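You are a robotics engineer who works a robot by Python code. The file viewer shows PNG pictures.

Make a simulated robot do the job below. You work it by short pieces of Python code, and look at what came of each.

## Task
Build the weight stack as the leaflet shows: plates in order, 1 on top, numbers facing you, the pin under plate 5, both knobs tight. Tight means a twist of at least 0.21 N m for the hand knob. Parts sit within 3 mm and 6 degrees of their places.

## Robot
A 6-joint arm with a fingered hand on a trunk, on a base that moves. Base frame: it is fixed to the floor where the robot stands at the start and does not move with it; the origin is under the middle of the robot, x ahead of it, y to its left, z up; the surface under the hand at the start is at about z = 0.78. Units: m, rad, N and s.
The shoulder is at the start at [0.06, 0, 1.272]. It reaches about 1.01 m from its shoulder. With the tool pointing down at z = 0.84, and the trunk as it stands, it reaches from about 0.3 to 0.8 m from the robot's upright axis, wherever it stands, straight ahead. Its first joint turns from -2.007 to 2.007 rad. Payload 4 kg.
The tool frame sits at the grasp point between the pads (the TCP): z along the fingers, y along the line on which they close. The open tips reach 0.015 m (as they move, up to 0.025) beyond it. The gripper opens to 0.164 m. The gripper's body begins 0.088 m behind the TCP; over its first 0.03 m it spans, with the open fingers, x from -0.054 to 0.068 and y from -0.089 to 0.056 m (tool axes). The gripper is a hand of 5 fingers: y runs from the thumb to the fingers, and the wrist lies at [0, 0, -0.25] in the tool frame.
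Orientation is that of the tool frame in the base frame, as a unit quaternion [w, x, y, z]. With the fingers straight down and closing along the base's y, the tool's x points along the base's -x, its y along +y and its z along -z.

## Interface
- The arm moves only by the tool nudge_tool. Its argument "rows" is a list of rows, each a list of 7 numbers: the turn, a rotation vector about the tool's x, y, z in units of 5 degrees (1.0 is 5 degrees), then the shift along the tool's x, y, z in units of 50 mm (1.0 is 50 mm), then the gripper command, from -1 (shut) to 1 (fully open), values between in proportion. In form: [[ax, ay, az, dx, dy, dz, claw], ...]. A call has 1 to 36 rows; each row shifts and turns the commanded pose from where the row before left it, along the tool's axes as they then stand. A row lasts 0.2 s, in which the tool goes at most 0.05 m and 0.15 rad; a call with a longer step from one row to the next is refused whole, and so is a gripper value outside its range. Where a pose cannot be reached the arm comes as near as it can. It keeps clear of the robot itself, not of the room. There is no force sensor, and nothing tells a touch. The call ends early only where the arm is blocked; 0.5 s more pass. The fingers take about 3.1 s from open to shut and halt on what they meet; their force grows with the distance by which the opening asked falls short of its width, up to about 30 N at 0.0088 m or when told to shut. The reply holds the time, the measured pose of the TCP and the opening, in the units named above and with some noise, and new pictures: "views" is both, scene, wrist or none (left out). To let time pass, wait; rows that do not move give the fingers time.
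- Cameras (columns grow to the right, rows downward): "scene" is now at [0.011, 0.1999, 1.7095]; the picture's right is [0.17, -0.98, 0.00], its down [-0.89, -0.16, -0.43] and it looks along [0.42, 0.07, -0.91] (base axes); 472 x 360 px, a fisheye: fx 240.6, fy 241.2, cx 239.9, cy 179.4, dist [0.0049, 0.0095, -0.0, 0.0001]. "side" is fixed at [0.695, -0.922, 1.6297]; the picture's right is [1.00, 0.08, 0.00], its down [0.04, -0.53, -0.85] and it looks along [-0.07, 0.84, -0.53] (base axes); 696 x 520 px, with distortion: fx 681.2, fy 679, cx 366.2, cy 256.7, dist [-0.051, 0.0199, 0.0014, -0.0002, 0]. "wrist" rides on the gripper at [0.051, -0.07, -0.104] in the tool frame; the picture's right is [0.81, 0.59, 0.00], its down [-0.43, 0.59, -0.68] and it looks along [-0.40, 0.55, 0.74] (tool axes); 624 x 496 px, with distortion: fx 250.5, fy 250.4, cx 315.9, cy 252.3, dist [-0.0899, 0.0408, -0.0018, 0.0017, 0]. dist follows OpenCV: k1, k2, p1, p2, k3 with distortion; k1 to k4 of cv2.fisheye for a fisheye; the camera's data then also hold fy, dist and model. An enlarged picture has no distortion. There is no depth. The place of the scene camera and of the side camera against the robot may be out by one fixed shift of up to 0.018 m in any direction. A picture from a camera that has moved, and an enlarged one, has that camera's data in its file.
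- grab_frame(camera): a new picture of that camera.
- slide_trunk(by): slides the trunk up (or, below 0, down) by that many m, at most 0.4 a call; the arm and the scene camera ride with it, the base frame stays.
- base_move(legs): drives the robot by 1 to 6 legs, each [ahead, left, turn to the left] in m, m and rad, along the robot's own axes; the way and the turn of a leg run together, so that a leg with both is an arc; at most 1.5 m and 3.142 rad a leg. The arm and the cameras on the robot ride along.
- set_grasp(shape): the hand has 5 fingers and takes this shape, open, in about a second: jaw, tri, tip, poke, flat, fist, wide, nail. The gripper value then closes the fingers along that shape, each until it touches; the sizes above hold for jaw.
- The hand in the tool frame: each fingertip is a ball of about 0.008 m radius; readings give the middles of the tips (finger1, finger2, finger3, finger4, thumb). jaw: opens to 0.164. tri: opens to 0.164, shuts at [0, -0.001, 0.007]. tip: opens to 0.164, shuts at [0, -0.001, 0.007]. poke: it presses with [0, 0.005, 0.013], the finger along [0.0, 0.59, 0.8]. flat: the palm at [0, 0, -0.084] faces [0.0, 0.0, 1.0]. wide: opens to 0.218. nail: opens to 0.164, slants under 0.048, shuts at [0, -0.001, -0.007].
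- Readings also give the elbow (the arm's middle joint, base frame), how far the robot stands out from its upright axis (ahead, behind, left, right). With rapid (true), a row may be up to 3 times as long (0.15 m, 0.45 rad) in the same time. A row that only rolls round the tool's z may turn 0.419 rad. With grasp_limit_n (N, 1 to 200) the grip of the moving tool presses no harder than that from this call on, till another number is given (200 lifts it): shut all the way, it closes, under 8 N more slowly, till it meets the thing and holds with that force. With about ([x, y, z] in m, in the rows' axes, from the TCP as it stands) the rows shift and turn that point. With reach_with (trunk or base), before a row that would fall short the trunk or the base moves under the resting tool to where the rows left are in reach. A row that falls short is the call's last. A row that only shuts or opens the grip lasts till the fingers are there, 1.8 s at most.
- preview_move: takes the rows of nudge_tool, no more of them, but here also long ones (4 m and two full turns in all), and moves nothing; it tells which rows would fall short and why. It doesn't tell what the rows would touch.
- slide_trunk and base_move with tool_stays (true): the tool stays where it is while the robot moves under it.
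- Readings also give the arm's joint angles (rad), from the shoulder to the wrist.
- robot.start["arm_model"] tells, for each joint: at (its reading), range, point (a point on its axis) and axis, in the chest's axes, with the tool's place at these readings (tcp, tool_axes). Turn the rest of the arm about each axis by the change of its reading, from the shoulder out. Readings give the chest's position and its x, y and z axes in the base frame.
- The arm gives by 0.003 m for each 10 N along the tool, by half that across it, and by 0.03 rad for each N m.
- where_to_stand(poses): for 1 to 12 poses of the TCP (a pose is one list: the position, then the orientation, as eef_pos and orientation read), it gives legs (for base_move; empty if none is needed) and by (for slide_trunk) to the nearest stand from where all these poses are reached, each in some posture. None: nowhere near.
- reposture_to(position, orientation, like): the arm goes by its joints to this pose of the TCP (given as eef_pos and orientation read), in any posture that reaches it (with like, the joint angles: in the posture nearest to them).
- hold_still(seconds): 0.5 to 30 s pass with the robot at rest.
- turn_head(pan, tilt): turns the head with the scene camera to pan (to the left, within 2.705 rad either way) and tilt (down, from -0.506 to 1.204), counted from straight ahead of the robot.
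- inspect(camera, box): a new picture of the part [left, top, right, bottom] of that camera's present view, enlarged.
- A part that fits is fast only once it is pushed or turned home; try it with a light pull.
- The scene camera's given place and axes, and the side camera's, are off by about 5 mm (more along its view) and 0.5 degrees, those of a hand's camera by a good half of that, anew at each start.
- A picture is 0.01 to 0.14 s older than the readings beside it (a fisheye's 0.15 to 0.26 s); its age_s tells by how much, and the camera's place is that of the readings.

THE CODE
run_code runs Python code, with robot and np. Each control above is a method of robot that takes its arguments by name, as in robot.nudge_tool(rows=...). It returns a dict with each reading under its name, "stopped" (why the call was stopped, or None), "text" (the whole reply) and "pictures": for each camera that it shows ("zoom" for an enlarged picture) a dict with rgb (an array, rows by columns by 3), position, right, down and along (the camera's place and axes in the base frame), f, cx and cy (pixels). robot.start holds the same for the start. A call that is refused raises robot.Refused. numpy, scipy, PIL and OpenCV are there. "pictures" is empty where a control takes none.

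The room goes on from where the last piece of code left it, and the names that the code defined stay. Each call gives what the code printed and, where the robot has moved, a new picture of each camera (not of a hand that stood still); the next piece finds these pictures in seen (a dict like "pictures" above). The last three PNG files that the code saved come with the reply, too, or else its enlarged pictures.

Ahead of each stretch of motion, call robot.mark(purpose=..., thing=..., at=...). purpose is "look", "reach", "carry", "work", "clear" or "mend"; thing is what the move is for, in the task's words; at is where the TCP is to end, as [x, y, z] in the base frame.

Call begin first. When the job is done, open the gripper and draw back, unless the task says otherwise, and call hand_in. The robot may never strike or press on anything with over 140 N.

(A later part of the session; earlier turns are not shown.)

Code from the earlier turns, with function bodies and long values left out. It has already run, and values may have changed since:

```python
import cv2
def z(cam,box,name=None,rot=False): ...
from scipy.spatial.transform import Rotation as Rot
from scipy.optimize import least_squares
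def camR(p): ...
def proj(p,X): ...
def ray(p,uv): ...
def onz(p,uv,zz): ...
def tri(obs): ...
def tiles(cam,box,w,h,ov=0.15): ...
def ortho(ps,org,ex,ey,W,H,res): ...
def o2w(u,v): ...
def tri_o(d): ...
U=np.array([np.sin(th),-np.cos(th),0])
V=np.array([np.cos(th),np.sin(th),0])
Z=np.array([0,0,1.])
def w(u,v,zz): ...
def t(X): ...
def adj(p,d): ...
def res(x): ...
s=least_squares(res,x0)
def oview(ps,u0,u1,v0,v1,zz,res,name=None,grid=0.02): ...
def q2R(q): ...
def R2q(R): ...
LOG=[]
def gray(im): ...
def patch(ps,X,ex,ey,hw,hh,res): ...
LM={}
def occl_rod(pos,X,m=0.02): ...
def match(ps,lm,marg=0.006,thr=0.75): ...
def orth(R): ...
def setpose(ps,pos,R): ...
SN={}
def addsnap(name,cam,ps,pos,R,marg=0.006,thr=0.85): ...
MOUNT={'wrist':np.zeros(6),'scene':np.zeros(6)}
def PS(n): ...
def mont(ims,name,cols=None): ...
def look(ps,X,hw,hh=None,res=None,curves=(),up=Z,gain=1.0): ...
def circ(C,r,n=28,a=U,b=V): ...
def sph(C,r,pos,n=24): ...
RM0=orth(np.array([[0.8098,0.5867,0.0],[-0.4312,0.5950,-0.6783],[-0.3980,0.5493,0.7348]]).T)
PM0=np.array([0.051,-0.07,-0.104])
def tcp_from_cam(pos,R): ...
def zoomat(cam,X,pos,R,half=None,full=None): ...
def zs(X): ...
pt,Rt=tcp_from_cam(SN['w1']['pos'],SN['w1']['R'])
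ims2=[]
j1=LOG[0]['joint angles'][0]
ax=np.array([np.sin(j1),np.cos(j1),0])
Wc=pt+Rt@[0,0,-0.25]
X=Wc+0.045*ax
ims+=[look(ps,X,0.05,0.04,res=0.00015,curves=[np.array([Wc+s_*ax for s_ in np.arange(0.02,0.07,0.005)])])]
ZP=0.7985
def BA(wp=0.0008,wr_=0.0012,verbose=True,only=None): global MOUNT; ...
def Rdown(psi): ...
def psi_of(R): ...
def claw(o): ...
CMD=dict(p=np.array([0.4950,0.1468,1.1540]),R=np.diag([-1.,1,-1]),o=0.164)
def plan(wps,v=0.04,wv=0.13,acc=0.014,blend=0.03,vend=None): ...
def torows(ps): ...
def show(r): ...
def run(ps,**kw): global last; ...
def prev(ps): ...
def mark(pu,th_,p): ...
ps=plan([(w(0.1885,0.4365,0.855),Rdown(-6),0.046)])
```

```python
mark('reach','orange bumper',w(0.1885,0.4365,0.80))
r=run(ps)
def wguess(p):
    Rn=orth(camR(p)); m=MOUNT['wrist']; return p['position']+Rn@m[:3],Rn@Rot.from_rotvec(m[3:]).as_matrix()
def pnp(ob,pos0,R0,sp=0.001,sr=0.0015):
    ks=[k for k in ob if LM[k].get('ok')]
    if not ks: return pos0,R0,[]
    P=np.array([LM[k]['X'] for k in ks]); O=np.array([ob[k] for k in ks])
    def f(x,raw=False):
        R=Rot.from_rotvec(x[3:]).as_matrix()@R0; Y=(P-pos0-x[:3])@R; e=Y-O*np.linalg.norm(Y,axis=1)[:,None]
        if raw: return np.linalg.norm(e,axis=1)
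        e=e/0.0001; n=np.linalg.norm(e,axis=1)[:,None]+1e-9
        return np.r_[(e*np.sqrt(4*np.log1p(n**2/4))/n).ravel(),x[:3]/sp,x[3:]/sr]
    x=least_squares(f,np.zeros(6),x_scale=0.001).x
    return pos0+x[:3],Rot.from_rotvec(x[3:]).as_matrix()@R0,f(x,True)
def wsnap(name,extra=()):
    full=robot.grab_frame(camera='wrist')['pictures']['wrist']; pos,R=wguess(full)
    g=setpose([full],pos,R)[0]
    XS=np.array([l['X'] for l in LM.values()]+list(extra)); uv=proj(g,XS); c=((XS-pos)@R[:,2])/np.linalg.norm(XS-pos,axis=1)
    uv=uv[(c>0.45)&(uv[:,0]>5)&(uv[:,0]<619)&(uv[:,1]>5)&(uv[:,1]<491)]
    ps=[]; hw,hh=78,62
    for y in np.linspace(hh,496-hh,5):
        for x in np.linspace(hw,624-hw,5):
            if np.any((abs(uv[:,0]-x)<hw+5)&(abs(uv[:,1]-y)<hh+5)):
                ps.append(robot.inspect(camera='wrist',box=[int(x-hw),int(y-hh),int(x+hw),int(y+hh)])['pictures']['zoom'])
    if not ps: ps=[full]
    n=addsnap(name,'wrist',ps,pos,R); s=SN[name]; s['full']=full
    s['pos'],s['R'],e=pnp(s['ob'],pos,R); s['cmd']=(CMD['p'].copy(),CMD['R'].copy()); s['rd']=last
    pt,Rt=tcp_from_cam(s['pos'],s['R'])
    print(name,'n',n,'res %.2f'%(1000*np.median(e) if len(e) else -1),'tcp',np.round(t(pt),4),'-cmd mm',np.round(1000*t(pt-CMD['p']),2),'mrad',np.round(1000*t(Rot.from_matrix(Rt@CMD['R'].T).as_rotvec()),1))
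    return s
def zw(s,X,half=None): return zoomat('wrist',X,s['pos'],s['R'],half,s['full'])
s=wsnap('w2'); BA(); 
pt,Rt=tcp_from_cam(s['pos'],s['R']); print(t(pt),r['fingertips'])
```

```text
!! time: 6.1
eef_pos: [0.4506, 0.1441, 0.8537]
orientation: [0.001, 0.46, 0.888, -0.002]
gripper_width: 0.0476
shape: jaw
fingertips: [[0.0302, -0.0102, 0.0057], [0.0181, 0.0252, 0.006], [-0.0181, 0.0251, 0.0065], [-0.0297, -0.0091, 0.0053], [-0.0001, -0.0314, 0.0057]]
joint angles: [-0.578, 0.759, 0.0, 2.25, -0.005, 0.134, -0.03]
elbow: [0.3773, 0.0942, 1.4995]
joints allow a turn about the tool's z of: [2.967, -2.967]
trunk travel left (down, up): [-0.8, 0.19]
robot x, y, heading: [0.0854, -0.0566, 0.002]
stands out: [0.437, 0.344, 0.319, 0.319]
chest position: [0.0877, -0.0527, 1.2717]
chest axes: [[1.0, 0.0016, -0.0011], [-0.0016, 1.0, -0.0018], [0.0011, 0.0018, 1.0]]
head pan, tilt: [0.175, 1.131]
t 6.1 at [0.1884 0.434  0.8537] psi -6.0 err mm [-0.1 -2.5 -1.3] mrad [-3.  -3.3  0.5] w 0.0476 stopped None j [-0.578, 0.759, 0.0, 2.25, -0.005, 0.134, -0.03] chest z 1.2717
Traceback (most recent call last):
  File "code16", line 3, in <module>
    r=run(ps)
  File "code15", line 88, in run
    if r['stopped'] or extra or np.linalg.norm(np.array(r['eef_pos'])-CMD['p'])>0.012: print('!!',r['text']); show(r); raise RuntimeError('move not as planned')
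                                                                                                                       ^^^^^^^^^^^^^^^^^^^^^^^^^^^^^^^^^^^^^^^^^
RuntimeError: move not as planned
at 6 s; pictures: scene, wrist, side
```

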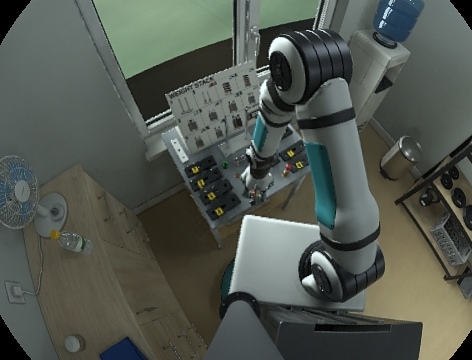

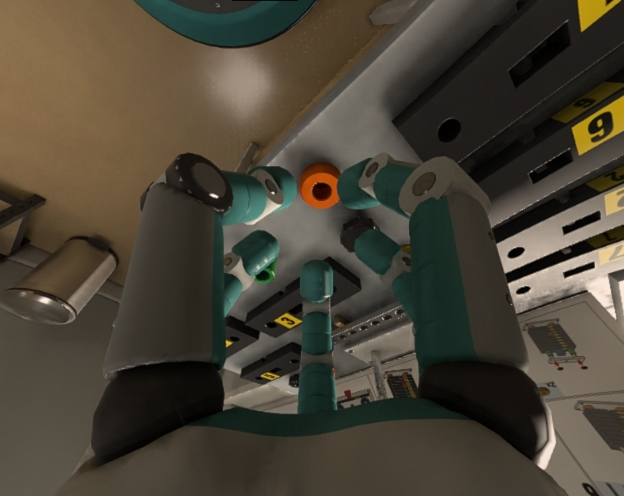

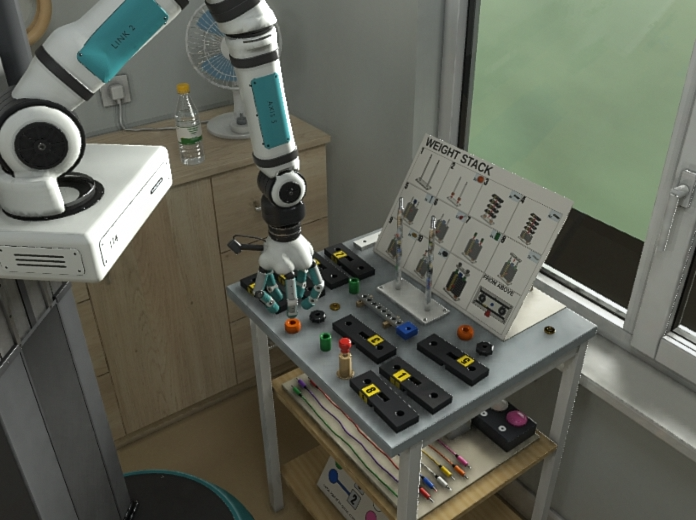

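```python
KNOWN=set(robot.start)|{"joints allow a turn about the tool's z of"}
def run(ps,**kw):
    global last
    while ps:
        n=len(ps) if len(ps)<=36 else int(np.ceil(len(ps)/np.ceil(len(ps)/36)))
        part,ps=ps[:n],ps[n:]
        r=robot.nudge_tool(rows=torows(part),**kw); last=r; LOG.append(r)
        CMD.update(p=part[-1][0],R=part[-1][1],o=part[-1][2])
        for k in r:
            if k not in KNOWN: print('  *',k,r[k])
        if r['stopped'] or np.linalg.norm(np.array(r['eef_pos'])-CMD['p'])>0.012: print('!!',r['text']); show(r); raise RuntimeError('move not as planned')
    show(r); return r
def wguess(p):
    Rn=orth(camR(p)); m=MOUNT['wrist']; return p['position']+Rn@m[:3],Rn@Rot.from_rotvec(m[3:]).as_matrix()
def pnp(ob,pos0,R0,sp=0.001,sr=0.0015):
    ks=[k for k in ob if LM[k].get('ok')]
    if not ks: return pos0,R0,[]
    P=np.array([LM[k]['X'] for k in ks]); O=np.array([ob[k] for k in ks])
    def f(x,raw=False):
        R=Rot.from_rotvec(x[3:]).as_matrix()@R0; Y=(P-pos0-x[:3])@R; e=Y-O*np.linalg.norm(Y,axis=1)[:,None]
        if raw: return np.linalg.norm(e,axis=1)
        e=e/0.0001; n=np.linalg.norm(e,axis=1)[:,None]+1e-9
        return np.r_[(e*np.sqrt(4*np.log1p(n**2/4))/n).ravel(),x[:3]/sp,x[3:]/sr]
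    x=least_squares(f,np.zeros(6),x_scale=0.001).x
    return pos0+x[:3],Rot.from_rotvec(x[3:]).as_matrix()@R0,f(x,True)
def wsnap(name,extra=()):
    full=robot.grab_frame(camera='wrist')['pictures']['wrist']; pos,R=wguess(full)
    g=setpose([full],pos,R)[0]
    XS=np.array([l['X'] for l in LM.values()]+list(extra)); uv=proj(g,XS); c=((XS-pos)@R[:,2])/np.linalg.norm(XS-pos,axis=1)
    uv=uv[(c>0.45)&(uv[:,0]>5)&(uv[:,0]<619)&(uv[:,1]>5)&(uv[:,1]<491)]
    ps=[]; hw,hh=78,62
    for y in np.linspace(hh,496-hh,5):
        for x in np.linspace(hw,624-hw,5):
            if np.any((abs(uv[:,0]-x)<hw+5)&(abs(uv[:,1]-y)<hh+5)):
                ps.append(robot.inspect(camera='wrist',box=[int(x-hw),int(y-hh),int(x+hw),int(y+hh)])['pictures']['zoom'])
    if not ps: ps=[full]
    n=addsnap(name,'wrist',ps,pos,R); s=SN[name]; s['full']=full
    s['pos'],s['R'],e=pnp(s['ob'],pos,R); s['cmd']=(CMD['p'].copy(),CMD['R'].copy()); s['rd']=last
    pt,Rt=tcp_from_cam(s['pos'],s['R'])
    print(name,'n',n,'res %.2f'%(1000*np.median(e) if len(e) else -1),'tcp',np.round(t(pt),4),'-cmd mm',np.round(1000*t(pt-CMD['p']),2),'mrad',np.round(1000*t(Rot.from_matrix(Rt@CMD['R'].T).as_rotvec()),1))
    return s
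def zw(s,X,half=None): return zoomat('wrist',X,s['pos'],s['R'],half,s['full'])
s=wsnap('w2'); BA(); 
pt,Rt=tcp_from_cam(s['pos'],s['R']); print(t(pt))
def cfit(views,C,r,sign,band=0.0012,arc=None,fitr=True,fitz=True,a=U,b=V,chan=None,n=72):
    """fit a circle to edges; sign +1: brighter outside, -1: darker outside, 0: either"""
    C=np.array(C,float); nrm=np.cross(a,b)
    for it in range(3):
        A=np.linspace(0,2*np.pi,n,endpoint=False); D=np.cos(A)[:,None]*a+np.sin(A)[:,None]*b; ss=np.linspace(-band,band,41); rays=[]
        for vi,ps in enumerate(views):
            p=max(ps,key=lambda p:(lambda uv:min(uv[0],uv[1],p['rgb'].shape[1]-uv[0],p['rgb'].shape[0]-uv[1]))(proj(p,C)[0]))
            X=C+D[:,None]*(r+ss)[None,:,None]; uv=proj(p,X.reshape(-1,3)).reshape(n,-1,2).astype(np.float32)
            im=cv2.GaussianBlur(gray(p['rgb']) if chan is None else chan(p['rgb'].astype(np.float32)),(0,0),0.8)
            g=np.gradient(cv2.remap(im,uv[...,0],uv[...,1],cv2.INTER_CUBIC),axis=1); g=abs(g) if sign==0 else g*sign
            mx=g[:,1:-1].max(1)
            for i in range(n):
                if arc and arc[vi] and not arc[vi](D[i]): continue
                j=g[i,1:-1].argmax()+1
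                if g[i,j]<0.3*np.median(mx) or j in(1,39): continue
                dj=0.5*(g[i,j-1]-g[i,j+1])/(g[i,j-1]-2*g[i,j]+g[i,j+1]-1e-9)
                Y=C+D[i]*(r+ss[j]+dj*(ss[1]-ss[0])); rays.append(np.r_[p['position'],Y-p['position']])
        rays=np.array(rays)
        def f(x):
            c=C+x[0]*a+x[1]*b+(x[2]*nrm if fitz else 0); k=((c-rays[:,:3])@nrm)/(rays[:,3:]@nrm)
            return np.r_[(np.linalg.norm(rays[:,:3]+k[:,None]*rays[:,3:]-c,axis=1)-r-(x[3] if fitr else 0))*1e4,x*10]
        so=least_squares(f,np.zeros(4),loss='cauchy',x_scale=1e-3); x=so.x
        C=C+x[0]*a+x[1]*b+(x[2]*nrm if fitz else 0); r=r+(x[3] if fitr else 0)
    return C,r,float(np.median(abs(so.fun[:-4])))/10
B1=w(0.1885,0.4355,0.8005); vw=zw(s,B1)
views=[PS('side'),PS('sc1'),PS('w1'),vw]
for r0 in(0.0068,):
    C,rr,e=cfit(views,B1,r0,1); print(t(C),rr,e)
mont([look(v,C-0.005*Z,0.022,curves=[circ(C,rr)],up=V if i==2 else Z) for i,v in enumerate(views)],'a.png',2)
```

```text
w2 n 11 res 0.05 tcp [0.1894 0.4335 0.8544] -cmd mm [ 0.91 -2.96 -0.62] mrad [-4.6 -1.1 -2.6]
side 57 med res mm 0.018 [-11.99  11.05  -0.08  -1.87  -3.14  -1.92]
sc0 11 med res mm 0.097 [-0.29  0.52  0.18 -0.32  0.13  0.09]
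w0 31 med res mm 0.022 [-0.57  0.56  0.56  0.03  0.31 -0.79]
sc1 51 med res mm 0.051 [ 0.2  -0.53 -0.18  0.2  -0.2  -0.02]
w1 42 med res mm 0.024 [ 0.59 -0.48 -0.55  0.56 -0.1   1.  ]
w2 11 med res mm 0.035 [ 0.09 -0.12 -0.11 -0.22  0.28 -0.1 ]
mount wrist [-1.38  0.86  2.6  -1.29  4.93  1.94] +- [1.09 0.99 1.19 0.99 2.57 2.76] scene [-1.97 11.91 -5.98  1.29  2.51 -3.03]
[0.18777428 0.43382102 0.85456291]
[0.18715766 0.43822205 0.79979648] 0.006730369047950391 0.07412727073946679
at 6 s; pictures: a.png
```

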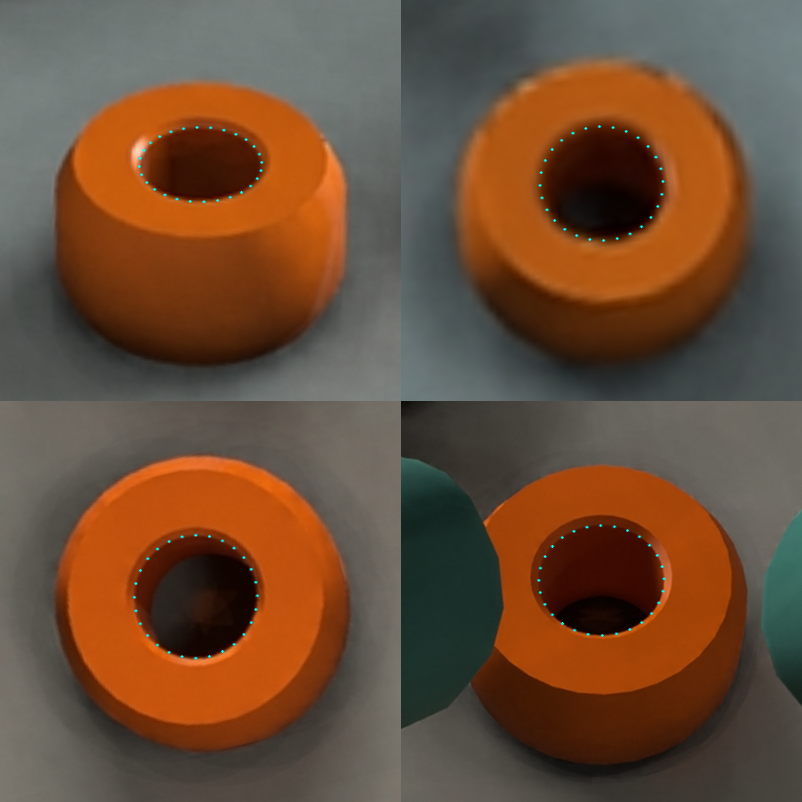

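```python
def setoff(s):
    global OFF,ROFF
    pt,Rt=tcp_from_cam(s['pos'],s['R']); OFF=pt-s['cmd'][0]; ROFF=Rt@s['cmd'][1].T
    print('OFF',np.round(1000*t(OFF),2),np.round(1000*t(Rot.from_matrix(ROFF).as_rotvec()),1))
setoff(s)
def grip(o,lim=None,n=1):
    kw={} if lim is None else dict(grasp_limit_n=lim)
    r=run([(CMD['p'],CMD['R'],o)]*n,**kw); print(r['fingertips']); return r
B1=C.copy(); tg=w(t(B1)[0],t(B1)[1],0.799)
mark('reach','orange bumper',tg)
run(plan([(tg+0.025*Z-OFF,None,None),(tg-OFF,None,None,0.012)],blend=0.012))
r=grip(0.0,12)
s=wsnap('w3')
vw=zw(s,B1); C,rr,e=cfit([vw],B1,0.00673,1,fitr=False,fitz=False); print(t(C),rr,e)
pt,Rt=tcp_from_cam(s['pos'],s['R']); print(Rt.T@(C-pt))
mont([look(v,C-0.005*Z,0.04,res=0.00015,curves=[circ(C,rr)]) for i,v in enumerate([vw,zs(B1)])],'a.png',2)
```

```text
OFF [-0.73 -2.68 -0.44] [-4.4 -0.9 -2.4]
t 7.6 at [0.1907 0.4401 0.7996] psi -6.0 err mm [ 2.8 -0.8  0.2] mrad [-3.  -3.3  0.5] w 0.0476 stopped None j [-0.578, 0.927, 0.0, 2.155, -0.012, 0.059, -0.023] chest z 1.2717
t 8.9 at [0.191  0.4399 0.7996] psi -6.0 err mm [ 3.1 -1.   0.2] mrad [-3.  -3.3  0.5] w 0.0285 stopped None j [-0.576, 0.927, 0.0, 2.155, -0.012, 0.059, -0.023] chest z 1.2717
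[[0.0229, -0.0069, 0.0073], [0.0138, 0.0185, 0.0067], [-0.0123, 0.0186, 0.0067], [-0.0186, -0.0056, 0.0073], [0.0001, -0.0227, 0.0071]]
w3 n 4 res 0.02 tcp [0.1887 0.4386 0.8002] -cmd mm [ 0.85 -2.33  0.8 ] mrad [-4.7 -0.3 -2.5]
[0.18766018 0.43968309 0.79979648] 0.00673 0.023040578019365224
[0.00118407 0.00099023 0.00043566]
at 9 s; pictures: scene, wrist, side, a.png
```

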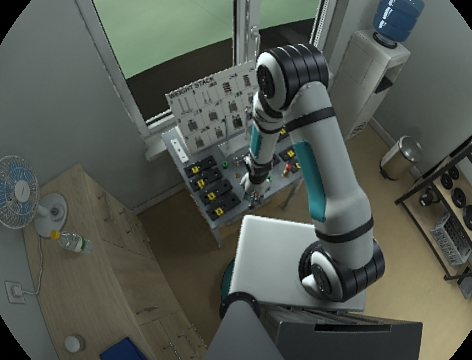

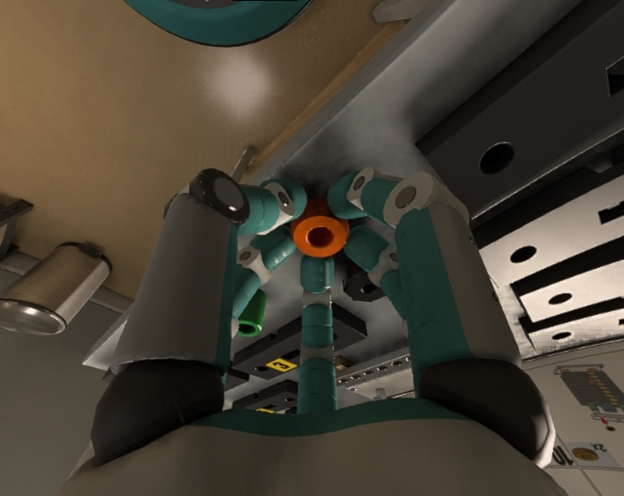

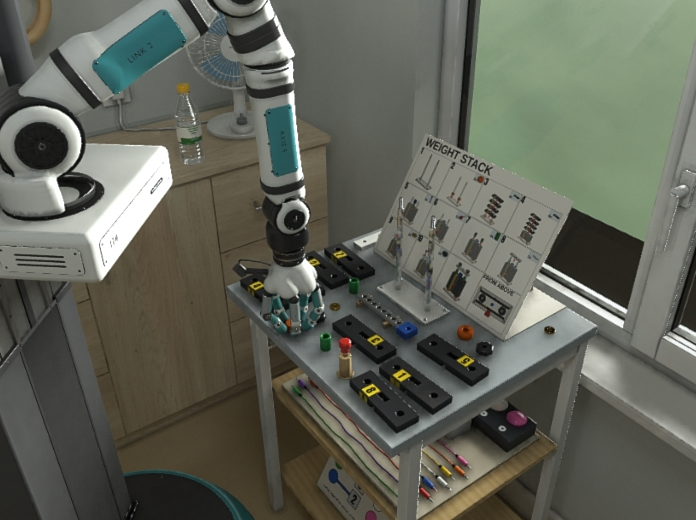

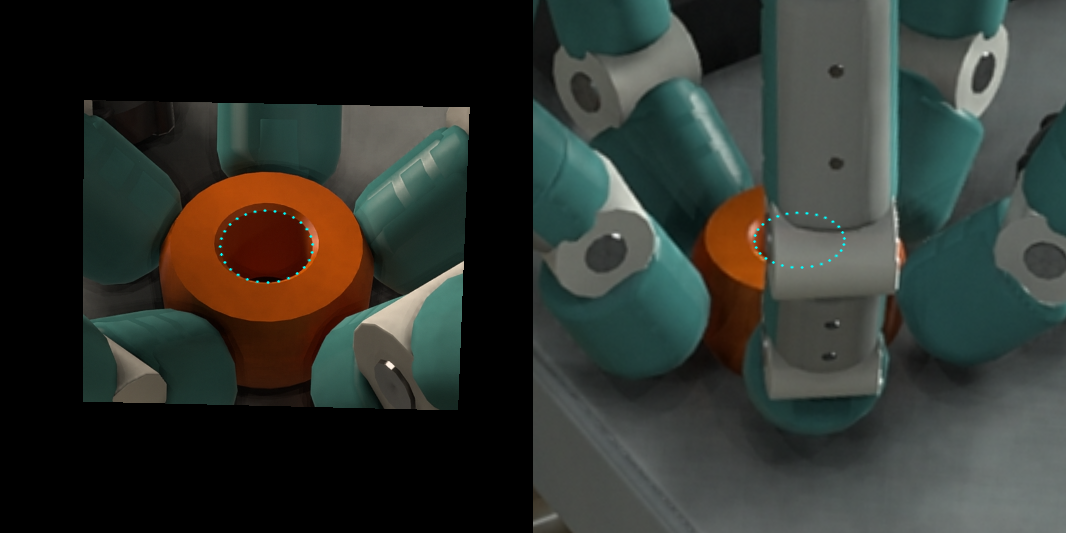

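```python
def edges_line(ps,X0,X1,r,band=0.0012,n=30):
    """lateral offset of a cylinder's two outlines; returns plane normal and signed offset"""
    pos=ps[0]['position']; ax=(X1-X0)/np.linalg.norm(X1-X0); nn=np.cross(X0-pos,ax); nn/=np.linalg.norm(nn)
    res_=0.00005; L=np.linalg.norm(X1-X0)
    im=patch(ps,(X0+X1)/2,nn,ax*(L/2/0.002),r+band+0.0003,0.002,res_).astype(np.float32)
    g=np.linalg.norm(np.gradient(cv2.GaussianBlur(im,(0,0),1.5),axis=1),axis=2).mean(0); xs=(np.arange(len(g))-len(g)//2)*res_
    e=[xs[np.argmax(g*(abs(xs-sg*r)<band))] for sg in(-1,1)]
    return nn,(e[0]+e[1])/2,(e[1]-e[0])/2
ROD={'L':w(0.208,0.6895,0),'R':w(0.304,0.6895,0)}
def rodfit(k,views,z0=0.990,z1=1.005,r=0.004):
    A=[];bb=[]
    for ps in views:
        nn,o,rr=edges_line(ps,ROD[k]+z0*Z,ROD[k]+z1*Z,r); A.append(nn[:2]); bb.append(o); print('   ',np.round(t(nn),2),round(o*1000,2),round(rr*1000,2))
    d=np.linalg.lstsq(np.array(A),np.array(bb),rcond=None)[0]; return ROD[k]+np.r_[d,0]
ROD['L']=rodfit('L',[PS('side'),PS('sc1'),PS('w1')]); ROD['R']=rodfit('R',[PS('side'),PS('w0'),PS('w1')]); print(t(ROD['L']),t(ROD['R']))
ZT=1.011
held=np.array([0.0012,0.001,0.0])
Rg=Rdown(-58); tg=ROD['L']+1.038*Z-Rg@held
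mark('carry','orange bumper',ROD['L']+0.955*Z)
p0=CMD['p']
run(plan([(p0+0.06*Z,None,None,0.025),(w(0.203,0.59,1.045),Rdown(-50),None),(tg-OFF,Rg,None,0.03)]))
s=wsnap('w4'); BA(); setoff(s); print(last['fingertips'])
```

```text
[0.64 0.77 0.  ] 0.23 3.38
    [ 0.9  -0.44  0.  ] 0.13 3.62
    [1.   0.09 0.  ] -0.07 3.92
    [0.68 0.73 0.  ] 0.57 3.42
    [ 0.98 -0.22  0.  ] -0.38 3.72
    [ 0.97 -0.22  0.  ] -0.45 3.75
[0.20807195 0.68962339 0.        ] [0.30379665 0.69047649 0.        ]
t 12.2 at [0.2103 0.6917 1.0383] psi -57.9 err mm [ 1.7  1.  -0.1] mrad [-2.5 -5.8  2.2] w 0.0265 stopped None j [-0.604, 0.761, 0.0, 1.45, -0.005, 0.929, 0.897] chest z 1.2717
w4 n 14 res 0.06 tcp [0.2085 0.6907 1.0378] -cmd mm [-0.08 -0.1  -0.66] mrad [-3.5 -5.2  2.9]
side 57 med res mm 0.019 [-9.7  10.83  0.28 -1.59 -3.4  -0.14]
sc0 11 med res mm 0.106 [-0.34  0.48  0.23 -0.34  0.17  0.12]
w0 31 med res mm 0.021 [-0.42  0.49  0.71 -0.27  0.35 -0.86]
sc1 51 med res mm 0.052 [ 0.25 -0.49 -0.23  0.22 -0.24  0.03]
w1 42 med res mm 0.024 [ 0.76 -0.54 -0.39  0.24 -0.03  0.94]
w2 11 med res mm 0.031 [ 0.13  0.14 -0.14  0.07  0.83 -0.15]
w3 4 med res mm 0.011 [-0.41  0.25  0.08 -0.4  -0.18  0.66]
w4 14 med res mm 0.031 [ 0.05 -0.37 -0.34 -0.54 -0.91 -0.38]
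mount wrist [-1.46  1.13  2.76 -2.14  6.25  0.64] +- [0.8  0.58 0.89 0.76 2.14 2.29] scene [-1.33 11.72 -6.66  1.42  1.48 -4.55]
OFF [-0.9   0.59 -0.5 ] [-3.1 -4.   3.1]
[[0.02, -0.0075, 0.0067], [0.0119, 0.0167, 0.0058], [-0.0113, 0.0156, 0.0062], [-0.0174, -0.0064, 0.0063], [0.0006, -0.0204, 0.0053]]
at 12 s; pictures: scene, wrist, side, 192_zoom.png, 193_zoom.png, 194_zoom.png
```

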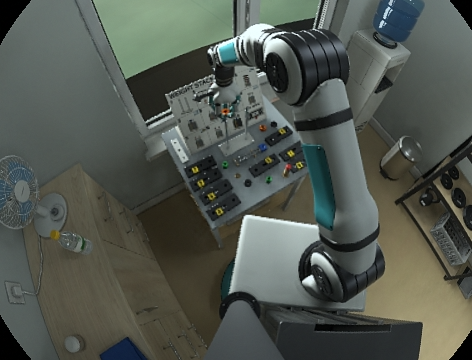

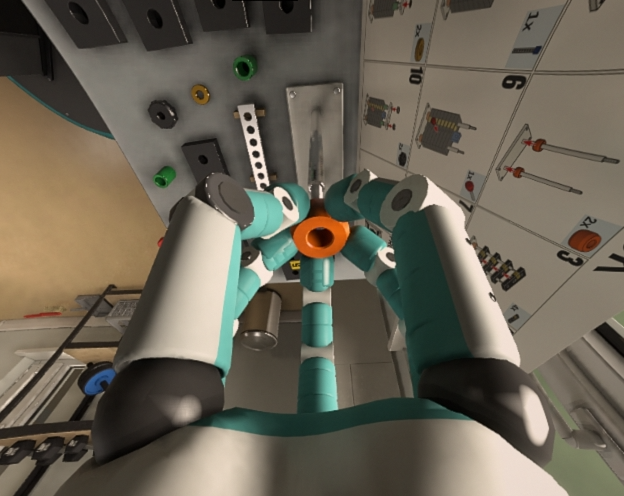

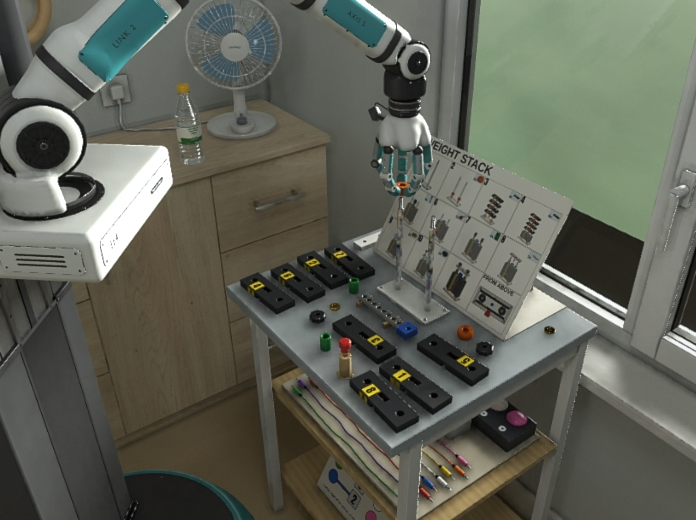

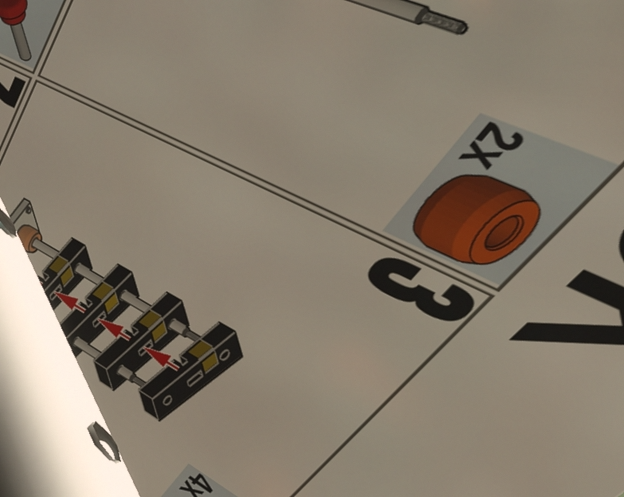

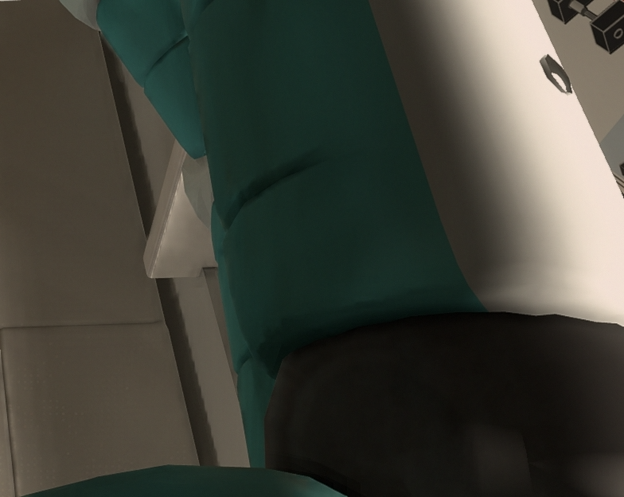

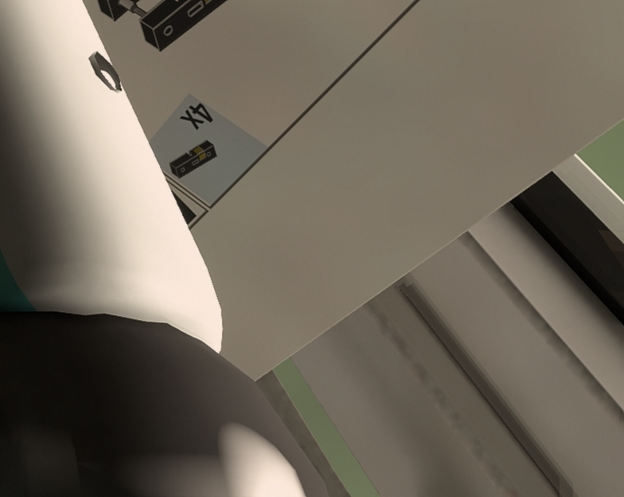

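```python
def zc(X): return zoomat('scene',X,SN['sc1']['pos'],SN['sc1']['R'])
def scsnap(name):
    ps=tiles('scene',[162,55,330,225],78,60)
    m=MOUNT['scene']; Rn=orth(camR(ps[0])); pos=ps[0]['position']+Rn@m[:3]; R=Rn@Rot.from_rotvec(m[3:]).as_matrix()
    n=addsnap(name,'scene',ps,pos,R); s=SN[name]; s['pos'],s['R'],e=pnp(s['ob'],pos,R,0.002,0.003); print(name,n,np.median(e)); return s
sc_=scsnap('sc2')
ROD['L']=rodfit('L',[PS('side'),PS('sc1'),PS('w1')]); ROD['R']=rodfit('R',[PS('side'),PS('w0'),PS('w1')]); print(t(ROD['L']),t(ROD['R']))
pt,Rt=tcp_from_cam(s['pos'],s['R']); X=pt+Rt@[0.001,0.001,-0.001]
vs=[zw(s,X+0.012*-Z,(62,49)),zs(X),zoomat('scene',X,sc_['pos'],sc_['R'])]
C,rr,e=cfit(vs,X,0.00673,1,fitr=False,band=0.002); print(t(C),rr,e,Rt.T@(C-pt))
cv=[circ(C,rr),circ(ROD['L']+ZT*Z,0.003,12),circ(ROD['L']+(ZT-0.0265)*Z,0.006,20)]
mont([look(v,C-0.02*Z,0.03,0.04,res=0.00014,curves=cv) for v in vs],'a.png')
```

```text
sc2 43 0.00010977859089476737
    [0.64 0.77 0.  ] 0.38 3.38
    [ 0.9  -0.44  0.  ] -0.55 3.65
    [1.   0.09 0.  ] -0.52 3.92
    [0.68 0.73 0.  ] 0.45 3.4
    [ 0.98 -0.21  0.  ] -0.5 3.75
    [ 0.98 -0.22  0.  ] -0.55 3.75
[0.20766064 0.69033032 0.        ] [0.30346478 0.69140001 0.        ]
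[0.20800253 0.69293466 1.03869284] 0.00673 0.5441408001633082 [ 0.00117757  0.00111542 -0.00076397]
at 12 s; pictures: a.png
```

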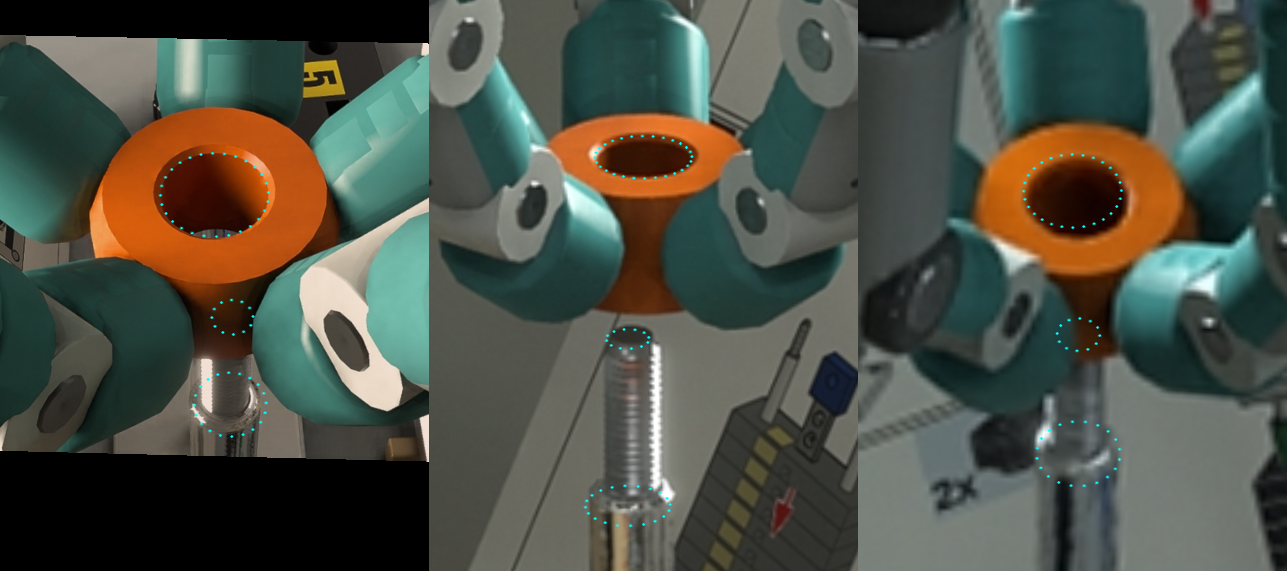

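```python
p0=CMD['p']+w(-0.0003,-0.0017,0)
mark('carry','orange bumper',w(0.208,0.691,0.938))
run(plan([(p0-0.008*Z,None,None,0.008),(p0-0.045*Z,None,None,0.012),(p0-0.100*Z,None,None,0.022)],blend=0.004)); print(last['fingertips'])
X=ROD['L']+0.95*Z
mont([look(v,X,0.06,0.08,res=0.0003) for v in (zs(X),zoomat('scene',X,sc_['pos'],sc_['R']))],'a.png')
```

```text
t 14.0 at [0.2099 0.6893 0.9373] psi -57.7 err mm [ 1.6  0.2 -1.1] mrad [-2.5 -5.8  5. ] w 0.0256 stopped None j [-0.604, 0.93, 0.0, 1.438, -0.007, 0.773, 0.899] chest z 1.2713
[[0.0205, -0.0073, 0.0075], [0.0143, 0.0168, 0.0062], [-0.0125, 0.0167, 0.0057], [-0.018, -0.0058, 0.0062], [0.0006, -0.0204, 0.0053]]
at 14 s; pictures: scene, wrist, side, a.png
```

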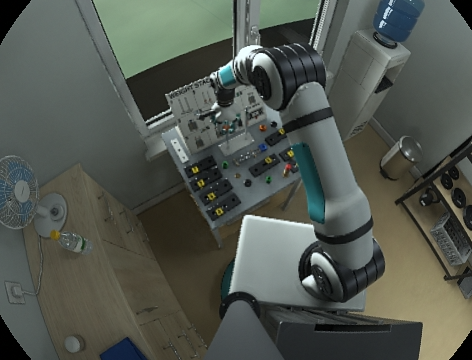

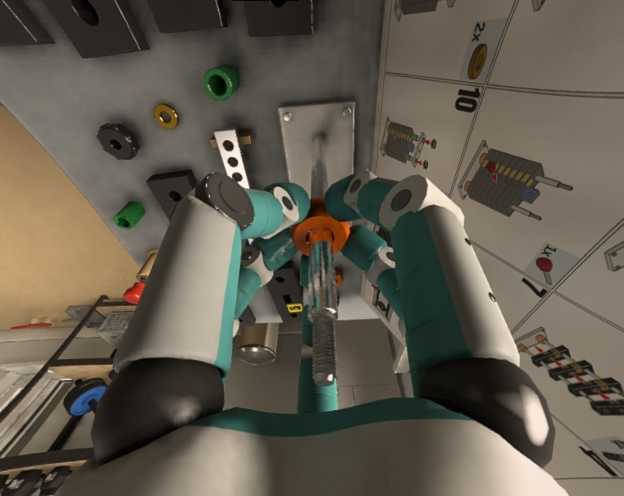

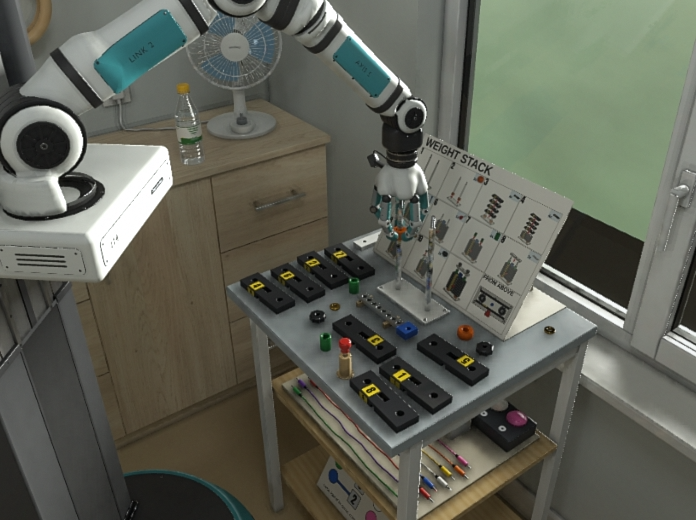

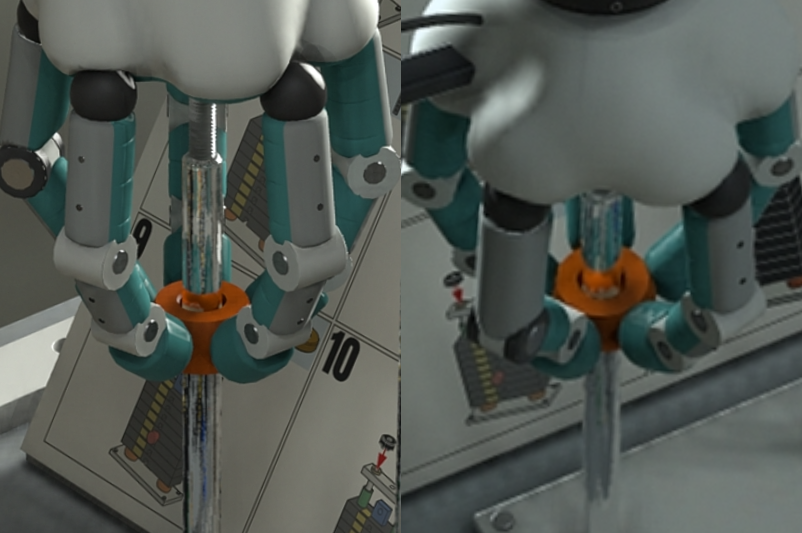

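```python
s=wsnap('w5'); BA(verbose=False); setoff(s); pt,Rt=tcp_from_cam(s['pos'],s['R'])
X=pt+0.04*Z
sv=setpose(tiles('side',[350,140,466,260],116,86),SN['side']['pos'],SN['side']['R'])
grid=[]
for hd,sgn in((-90,1),(126,1)):
    e=Rt@np.array([np.cos(np.radians(hd)),np.sin(np.radians(hd)),0]); tn=np.cross(e,Z); tn*=np.sign(tn@(sv[0]['position']-pt))
    im=ortho(sv,pt+0.0105*tn+0.14*Z-0.02*e,e,-Z,500,800,0.0002)
    for k in range(0,500,50): im[:,k]=(im[:,k]*0.6+100).astype(np.uint8)
    for k in range(0,800,50): im[k]=(im[k]*0.6+100).astype(np.uint8)
    grid.append(im)
mont(grid,'a.png')
X=ROD['L']+ZT*Z
vs=[zw(s,X-0.012*Z,(62,49)),PS('side'),PS('w1'),PS('sc1')]
cv=[circ(ROD['L']+ZT*Z,0.003,16),circ(ROD['L']+(ZT-0.0265)*Z,0.006,20)]
mont([look(v,X-0.012*Z,0.01,0.02,res=0.00006,curves=cv,gain=1.2) for v in vs],'b.png')
P=np.array([l['X'] for l in LM.values() if l['kind']=='L' and l.get('ok')]); tp=t(P); cf=np.linalg.lstsq(np.c_[tp[:,0],tp[:,2]-0.7825,np.ones(len(P))],tp[:,1],rcond=None)[0]; print('leaflet V=',cf)
```

```text
w5 n 13 res 0.05 tcp [0.2074 0.6891 0.9373] -cmd mm [-0.88  0.04 -1.11] mrad [-2.2 -4.3  4.1]
mount wrist [-1.34  1.13  2.67 -2.06  6.37  0.69] +- [0.76 0.52 0.86 0.64 2.05 2.21] scene [-1.4  12.   -6.68  1.52  1.26 -4.69]
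OFF [-1.01 -0.14 -1.17] [-2.2 -4.3  4. ]
leaflet V= [0.008022   0.57669711 0.74076072]
at 14 s; pictures: a.png, b.png
```

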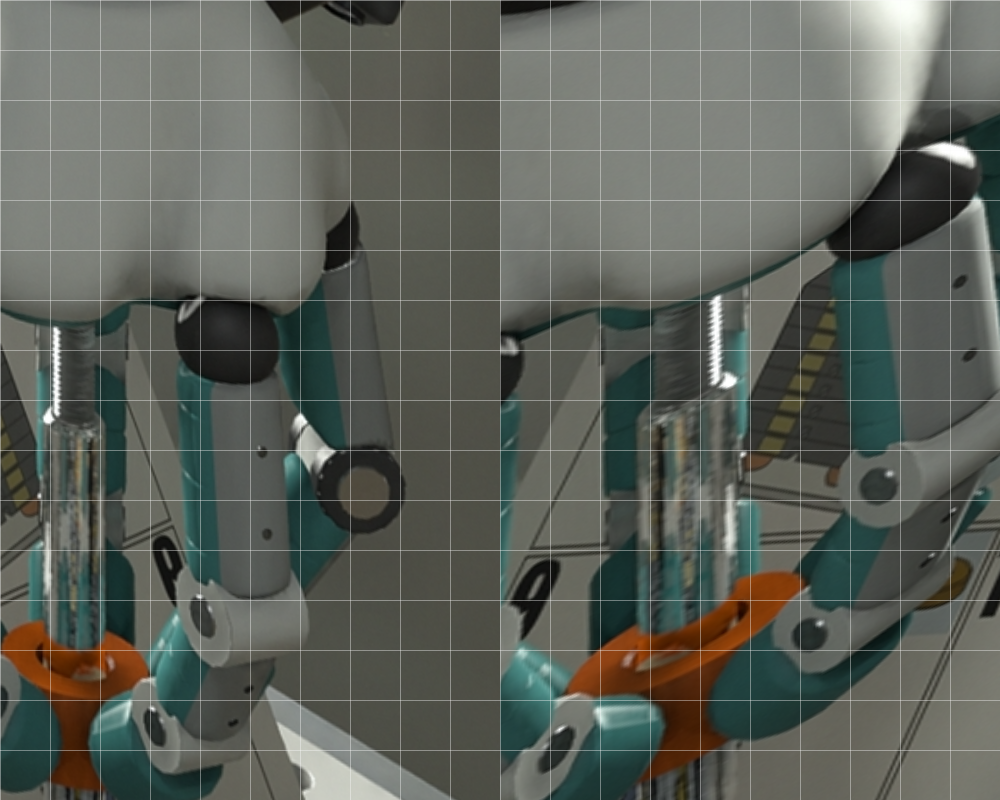

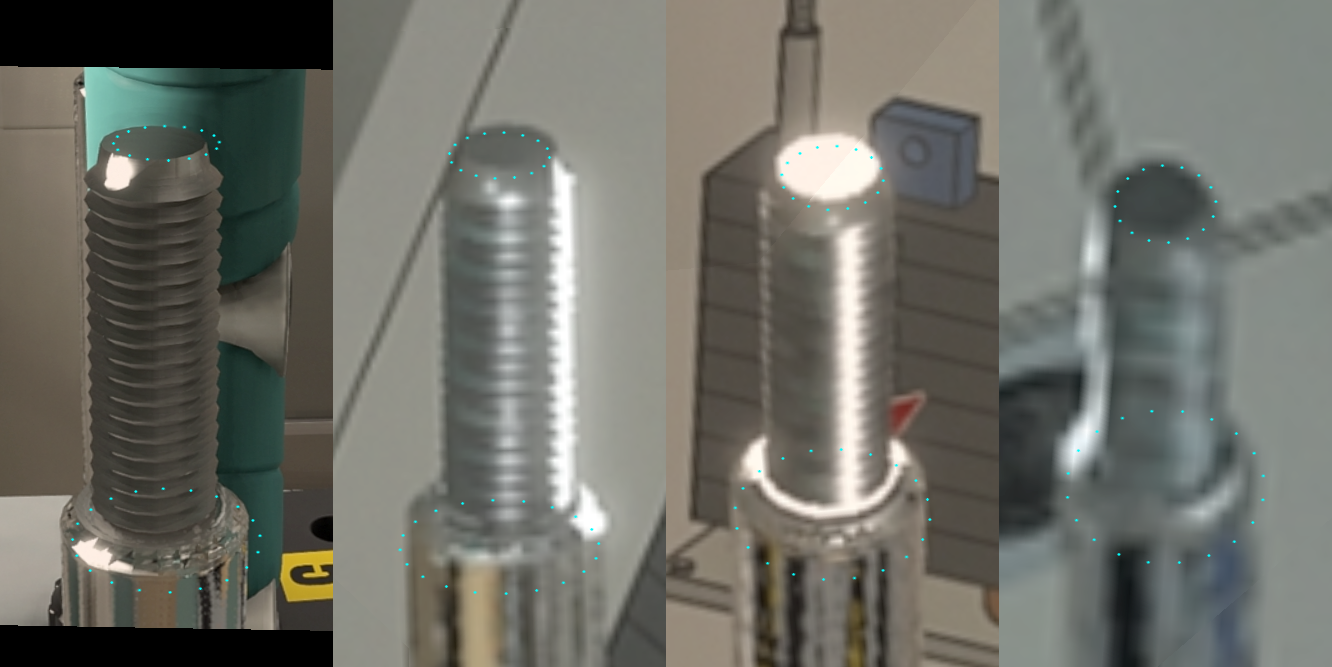

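```python
ROD={'L':w(0.2073,0.6911,0),'R':w(0.3033,0.6919,0)}; ZT=1.0114; ZTAB=ZP-0.016
B2,rr,e=cfit([PS('side'),PS('sc0'),PS('w1')],w(0.4075,0.700,0.7998),0.0067,1,band=0.002); print(t(B2),rr,e)
p0=CMD['p']; ub,vb=t(B2)[:2]
mark('clear','orange bumper',p0+0.10*Z)
grip(0.044)
mark('reach','second orange bumper',w(ub,vb,0.799))
Rg=Rdown(-90)
ps=plan([(p0+0.115*Z,None,None),(w(ub,vb-0.012,1.055),Rg,None),(w(ub,vb-0.004,0.86)-OFF,Rg,None)])
print(prev(ps)); run(ps)
s=wsnap('w6'); BA(verbose=False); setoff(s)
B2,rr,e=cfit([PS('side'),PS('sc0'),PS('w1'),zw(s,B2)],B2,0.0067,1,band=0.002); print(t(B2),rr,e)
X=ROD['L']+0.80*Z
mont([look(zs(X),X,0.05,res=0.0002),look(zs(B2+0.04*Z),B2+0.04*Z,0.09,res=0.00036)],'a.png')
```

```text
[0.40660227 0.70147792 0.79964527] 0.006745797053697411 0.12890719107212528
t 15.4 at [0.2101 0.6892 0.9371] psi -57.7 err mm [ 1.8  0.2 -1.3] mrad [-2.5 -5.8  5. ] w 0.0448 stopped None j [-0.604, 0.93, 0.0, 1.438, -0.007, 0.771, 0.899] chest z 1.2713
[[0.0291, -0.0088, 0.0063], [0.0173, 0.0239, 0.0054], [-0.0173, 0.0246, 0.0069], [-0.0279, -0.0088, 0.0078], [-0.0004, -0.0301, 0.0059]]
every row is in reach
fingertips at the last pose, as now bent (base frame): [[0.809, 0.177, 0.855], [0.822, 0.145, 0.855], [0.797, 0.122, 0.854], [0.766, 0.14, 0.854], [0.774, 0.174, 0.855]]
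t 19.0 at [0.4085 0.6962 0.8594] psi -89.7 err mm [ 0.9 -1.4 -1.8] mrad [-1.4 -3.7  4.8] w 0.045 stopped None j [-0.309, 1.241, 0.0, 1.049, -0.003, 0.85, 1.162] chest z 1.2716
w6 n 7 res 0.02 tcp [0.4062 0.6978 0.8599] -cmd mm [-1.4   0.21 -1.3 ] mrad [-2.7 -1.4  1.9]
mount wrist [-1.18  1.15  2.53 -1.96  6.07  1.  ] +- [0.69 0.49 0.78 0.61 1.9  2.05] scene [-1.72 12.   -6.87  1.44  1.47 -4.33]
OFF [-1.44 -0.01 -1.42] [-3.  -1.5  1.9]
[0.40659334 0.7014669  0.79955891] 0.006755702667019428 0.1022466629301273
at 19 s; pictures: scene, wrist, side, a.png
```

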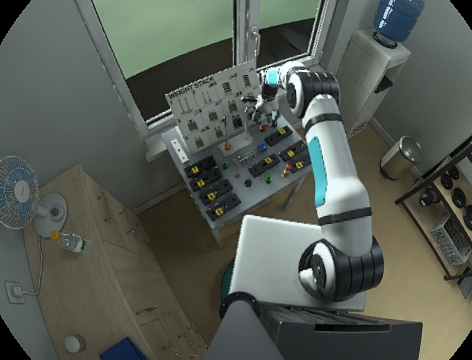

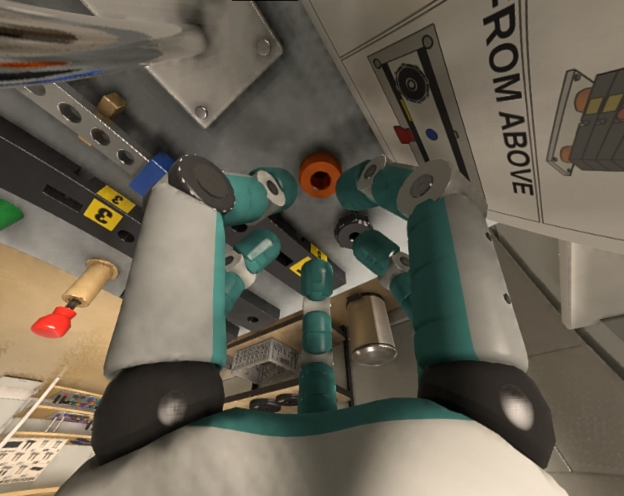

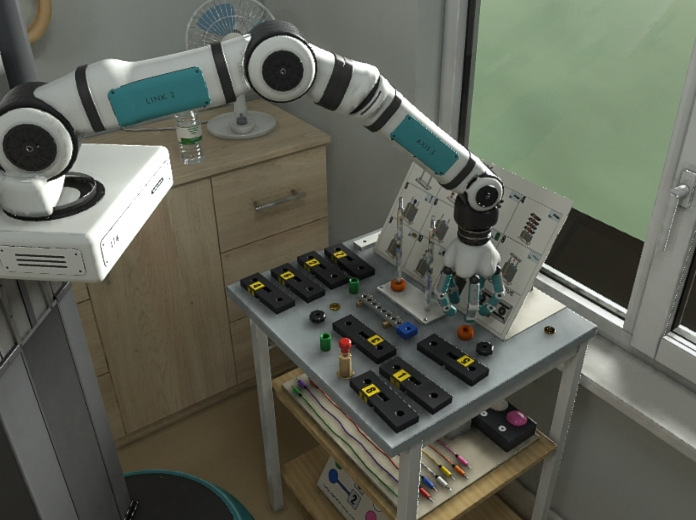

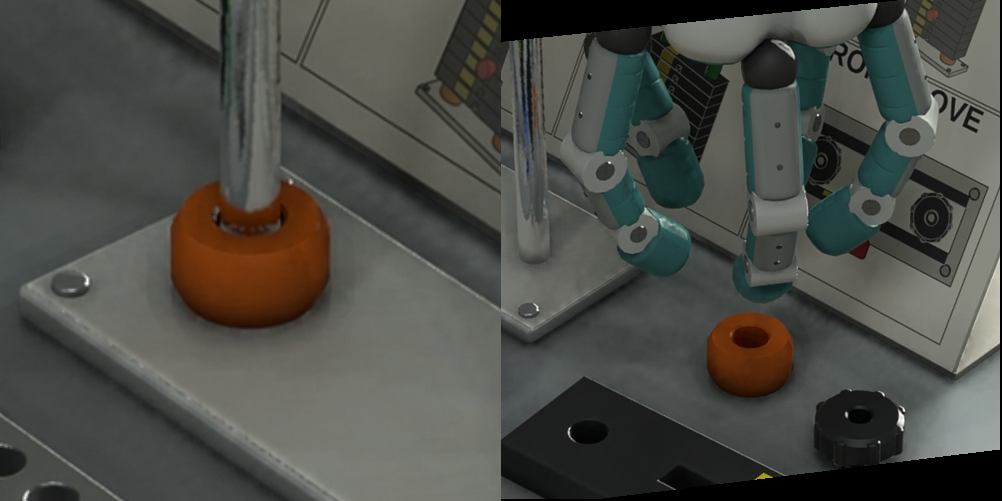

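```python
tg=w(t(B2)[0],t(B2)[1]-0.0008,0.7995)
mark('reach','second orange bumper',tg)
run(plan([(tg+0.025*Z-OFF,None,None),(tg-OFF,None,None,0.012)],blend=0.012))
r=grip(0.0,10)
assert r['gripper_width']>0.02
Rg=Rdown(-130); tg=ROD['R']+1.038*Z-Rg@np.array([0.0005,0.0005,0])
mark('carry','second orange bumper',ROD['R']+0.938*Z)
p0=CMD['p']
run(plan([(p0+0.05*Z-0.003*V,None,None,0.025),(p0+0.20*Z-0.005*V,None,None),(p0+0.255*Z-0.005*V,Rdown(-100),None),(tg-OFF,Rg,None,0.03)],blend=0.025))
s=wsnap('w7'); BA(verbose=False); setoff(s); print(last['fingertips'])
pt,Rt=tcp_from_cam(s['pos'],s['R']); X=pt+Rt@[0.0,0.0,-0.0005]
sc_=scsnap('sc3')
vs=[zw(s,X+0.012*-Z,(62,49)),zs(X),zoomat('scene',X,sc_['pos'],sc_['R'])]
C,rr,e=cfit(vs,X,0.00673,1,fitr=False,band=0.002); C,rr,e=cfit(vs,C,0.00673,1,fitr=False,band=0.0008); print(t(C),rr,e,Rt.T@(C-pt),t(C-ROD['R']))
cv=[circ(C,rr),circ(ROD['R']+ZT*Z,0.003,12),circ(ROD['R']+(ZT-0.0257)*Z,0.006,20)]
mont([look(v,C-0.02*Z,0.03,0.04,res=0.00014,curves=cv) for v in vs],'a.png')
```

```text
t 20.5 at [0.4095 0.6999 0.801 ] psi -89.7 err mm [ 1.5 -0.7  0.1] mrad [-1.4 -3.7  4.8] w 0.045 stopped None j [-0.309, 1.395, 0.0, 0.913, -0.003, 0.834, 1.162] chest z 1.2716
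t 22.0 at [0.4094 0.6996 0.8005] psi -89.7 err mm [ 1.4 -1.  -0.4] mrad [-1.4 -3.7  4.8] w 0.0287 stopped None j [-0.309, 1.395, 0.0, 0.915, -0.003, 0.833, 1.162] chest z 1.2716
[[0.0207, -0.0063, 0.0056], [0.0119, 0.0167, 0.0058], [-0.0112, 0.016, 0.0063], [-0.0189, -0.0062, 0.0061], [-0.0002, -0.0202, 0.0059]]
t 25.5 at [0.3047 0.6925 1.0399] psi -129.7 err mm [0.7 0.7 0.5] mrad [-6.5 -7.6  5.1] w 0.0287 stopped None j [-0.454, 0.81, 0.0, 1.358, -0.003, 0.977, 2.005] chest z 1.2711
w7 n 19 res 0.03 tcp [0.3035 0.6933 1.0395] -cmd mm [-0.55  1.45  0.12] mrad [-6.1 -1.8  2.6]
mount wrist [-1.42  0.84  2.25 -1.89  6.86 -0.11] +- [0.62 0.43 0.74 0.54 1.81 1.95] scene [-1.12 12.4  -7.    1.4   1.   -5.4 ]
OFF [-0.7   0.78  0.13] [-6.2 -2.1  2.5]
[[0.0211, -0.0066, 0.0054], [0.0119, 0.0167, 0.0058], [-0.0112, 0.016, 0.0063], [-0.0189, -0.0062, 0.0061], [-0.0002, -0.0202, 0.0059]]
sc3 50 7.834014265499106e-05
[0.30433867 0.69403973 1.04014114] 0.00673 0.2540729735710533 [ 0.00172256 -0.00013272 -0.00060424] [1.03867005e-03 2.13972697e-03 1.04014114e+00]
at 25 s; pictures: scene, wrist, side, a.png
```

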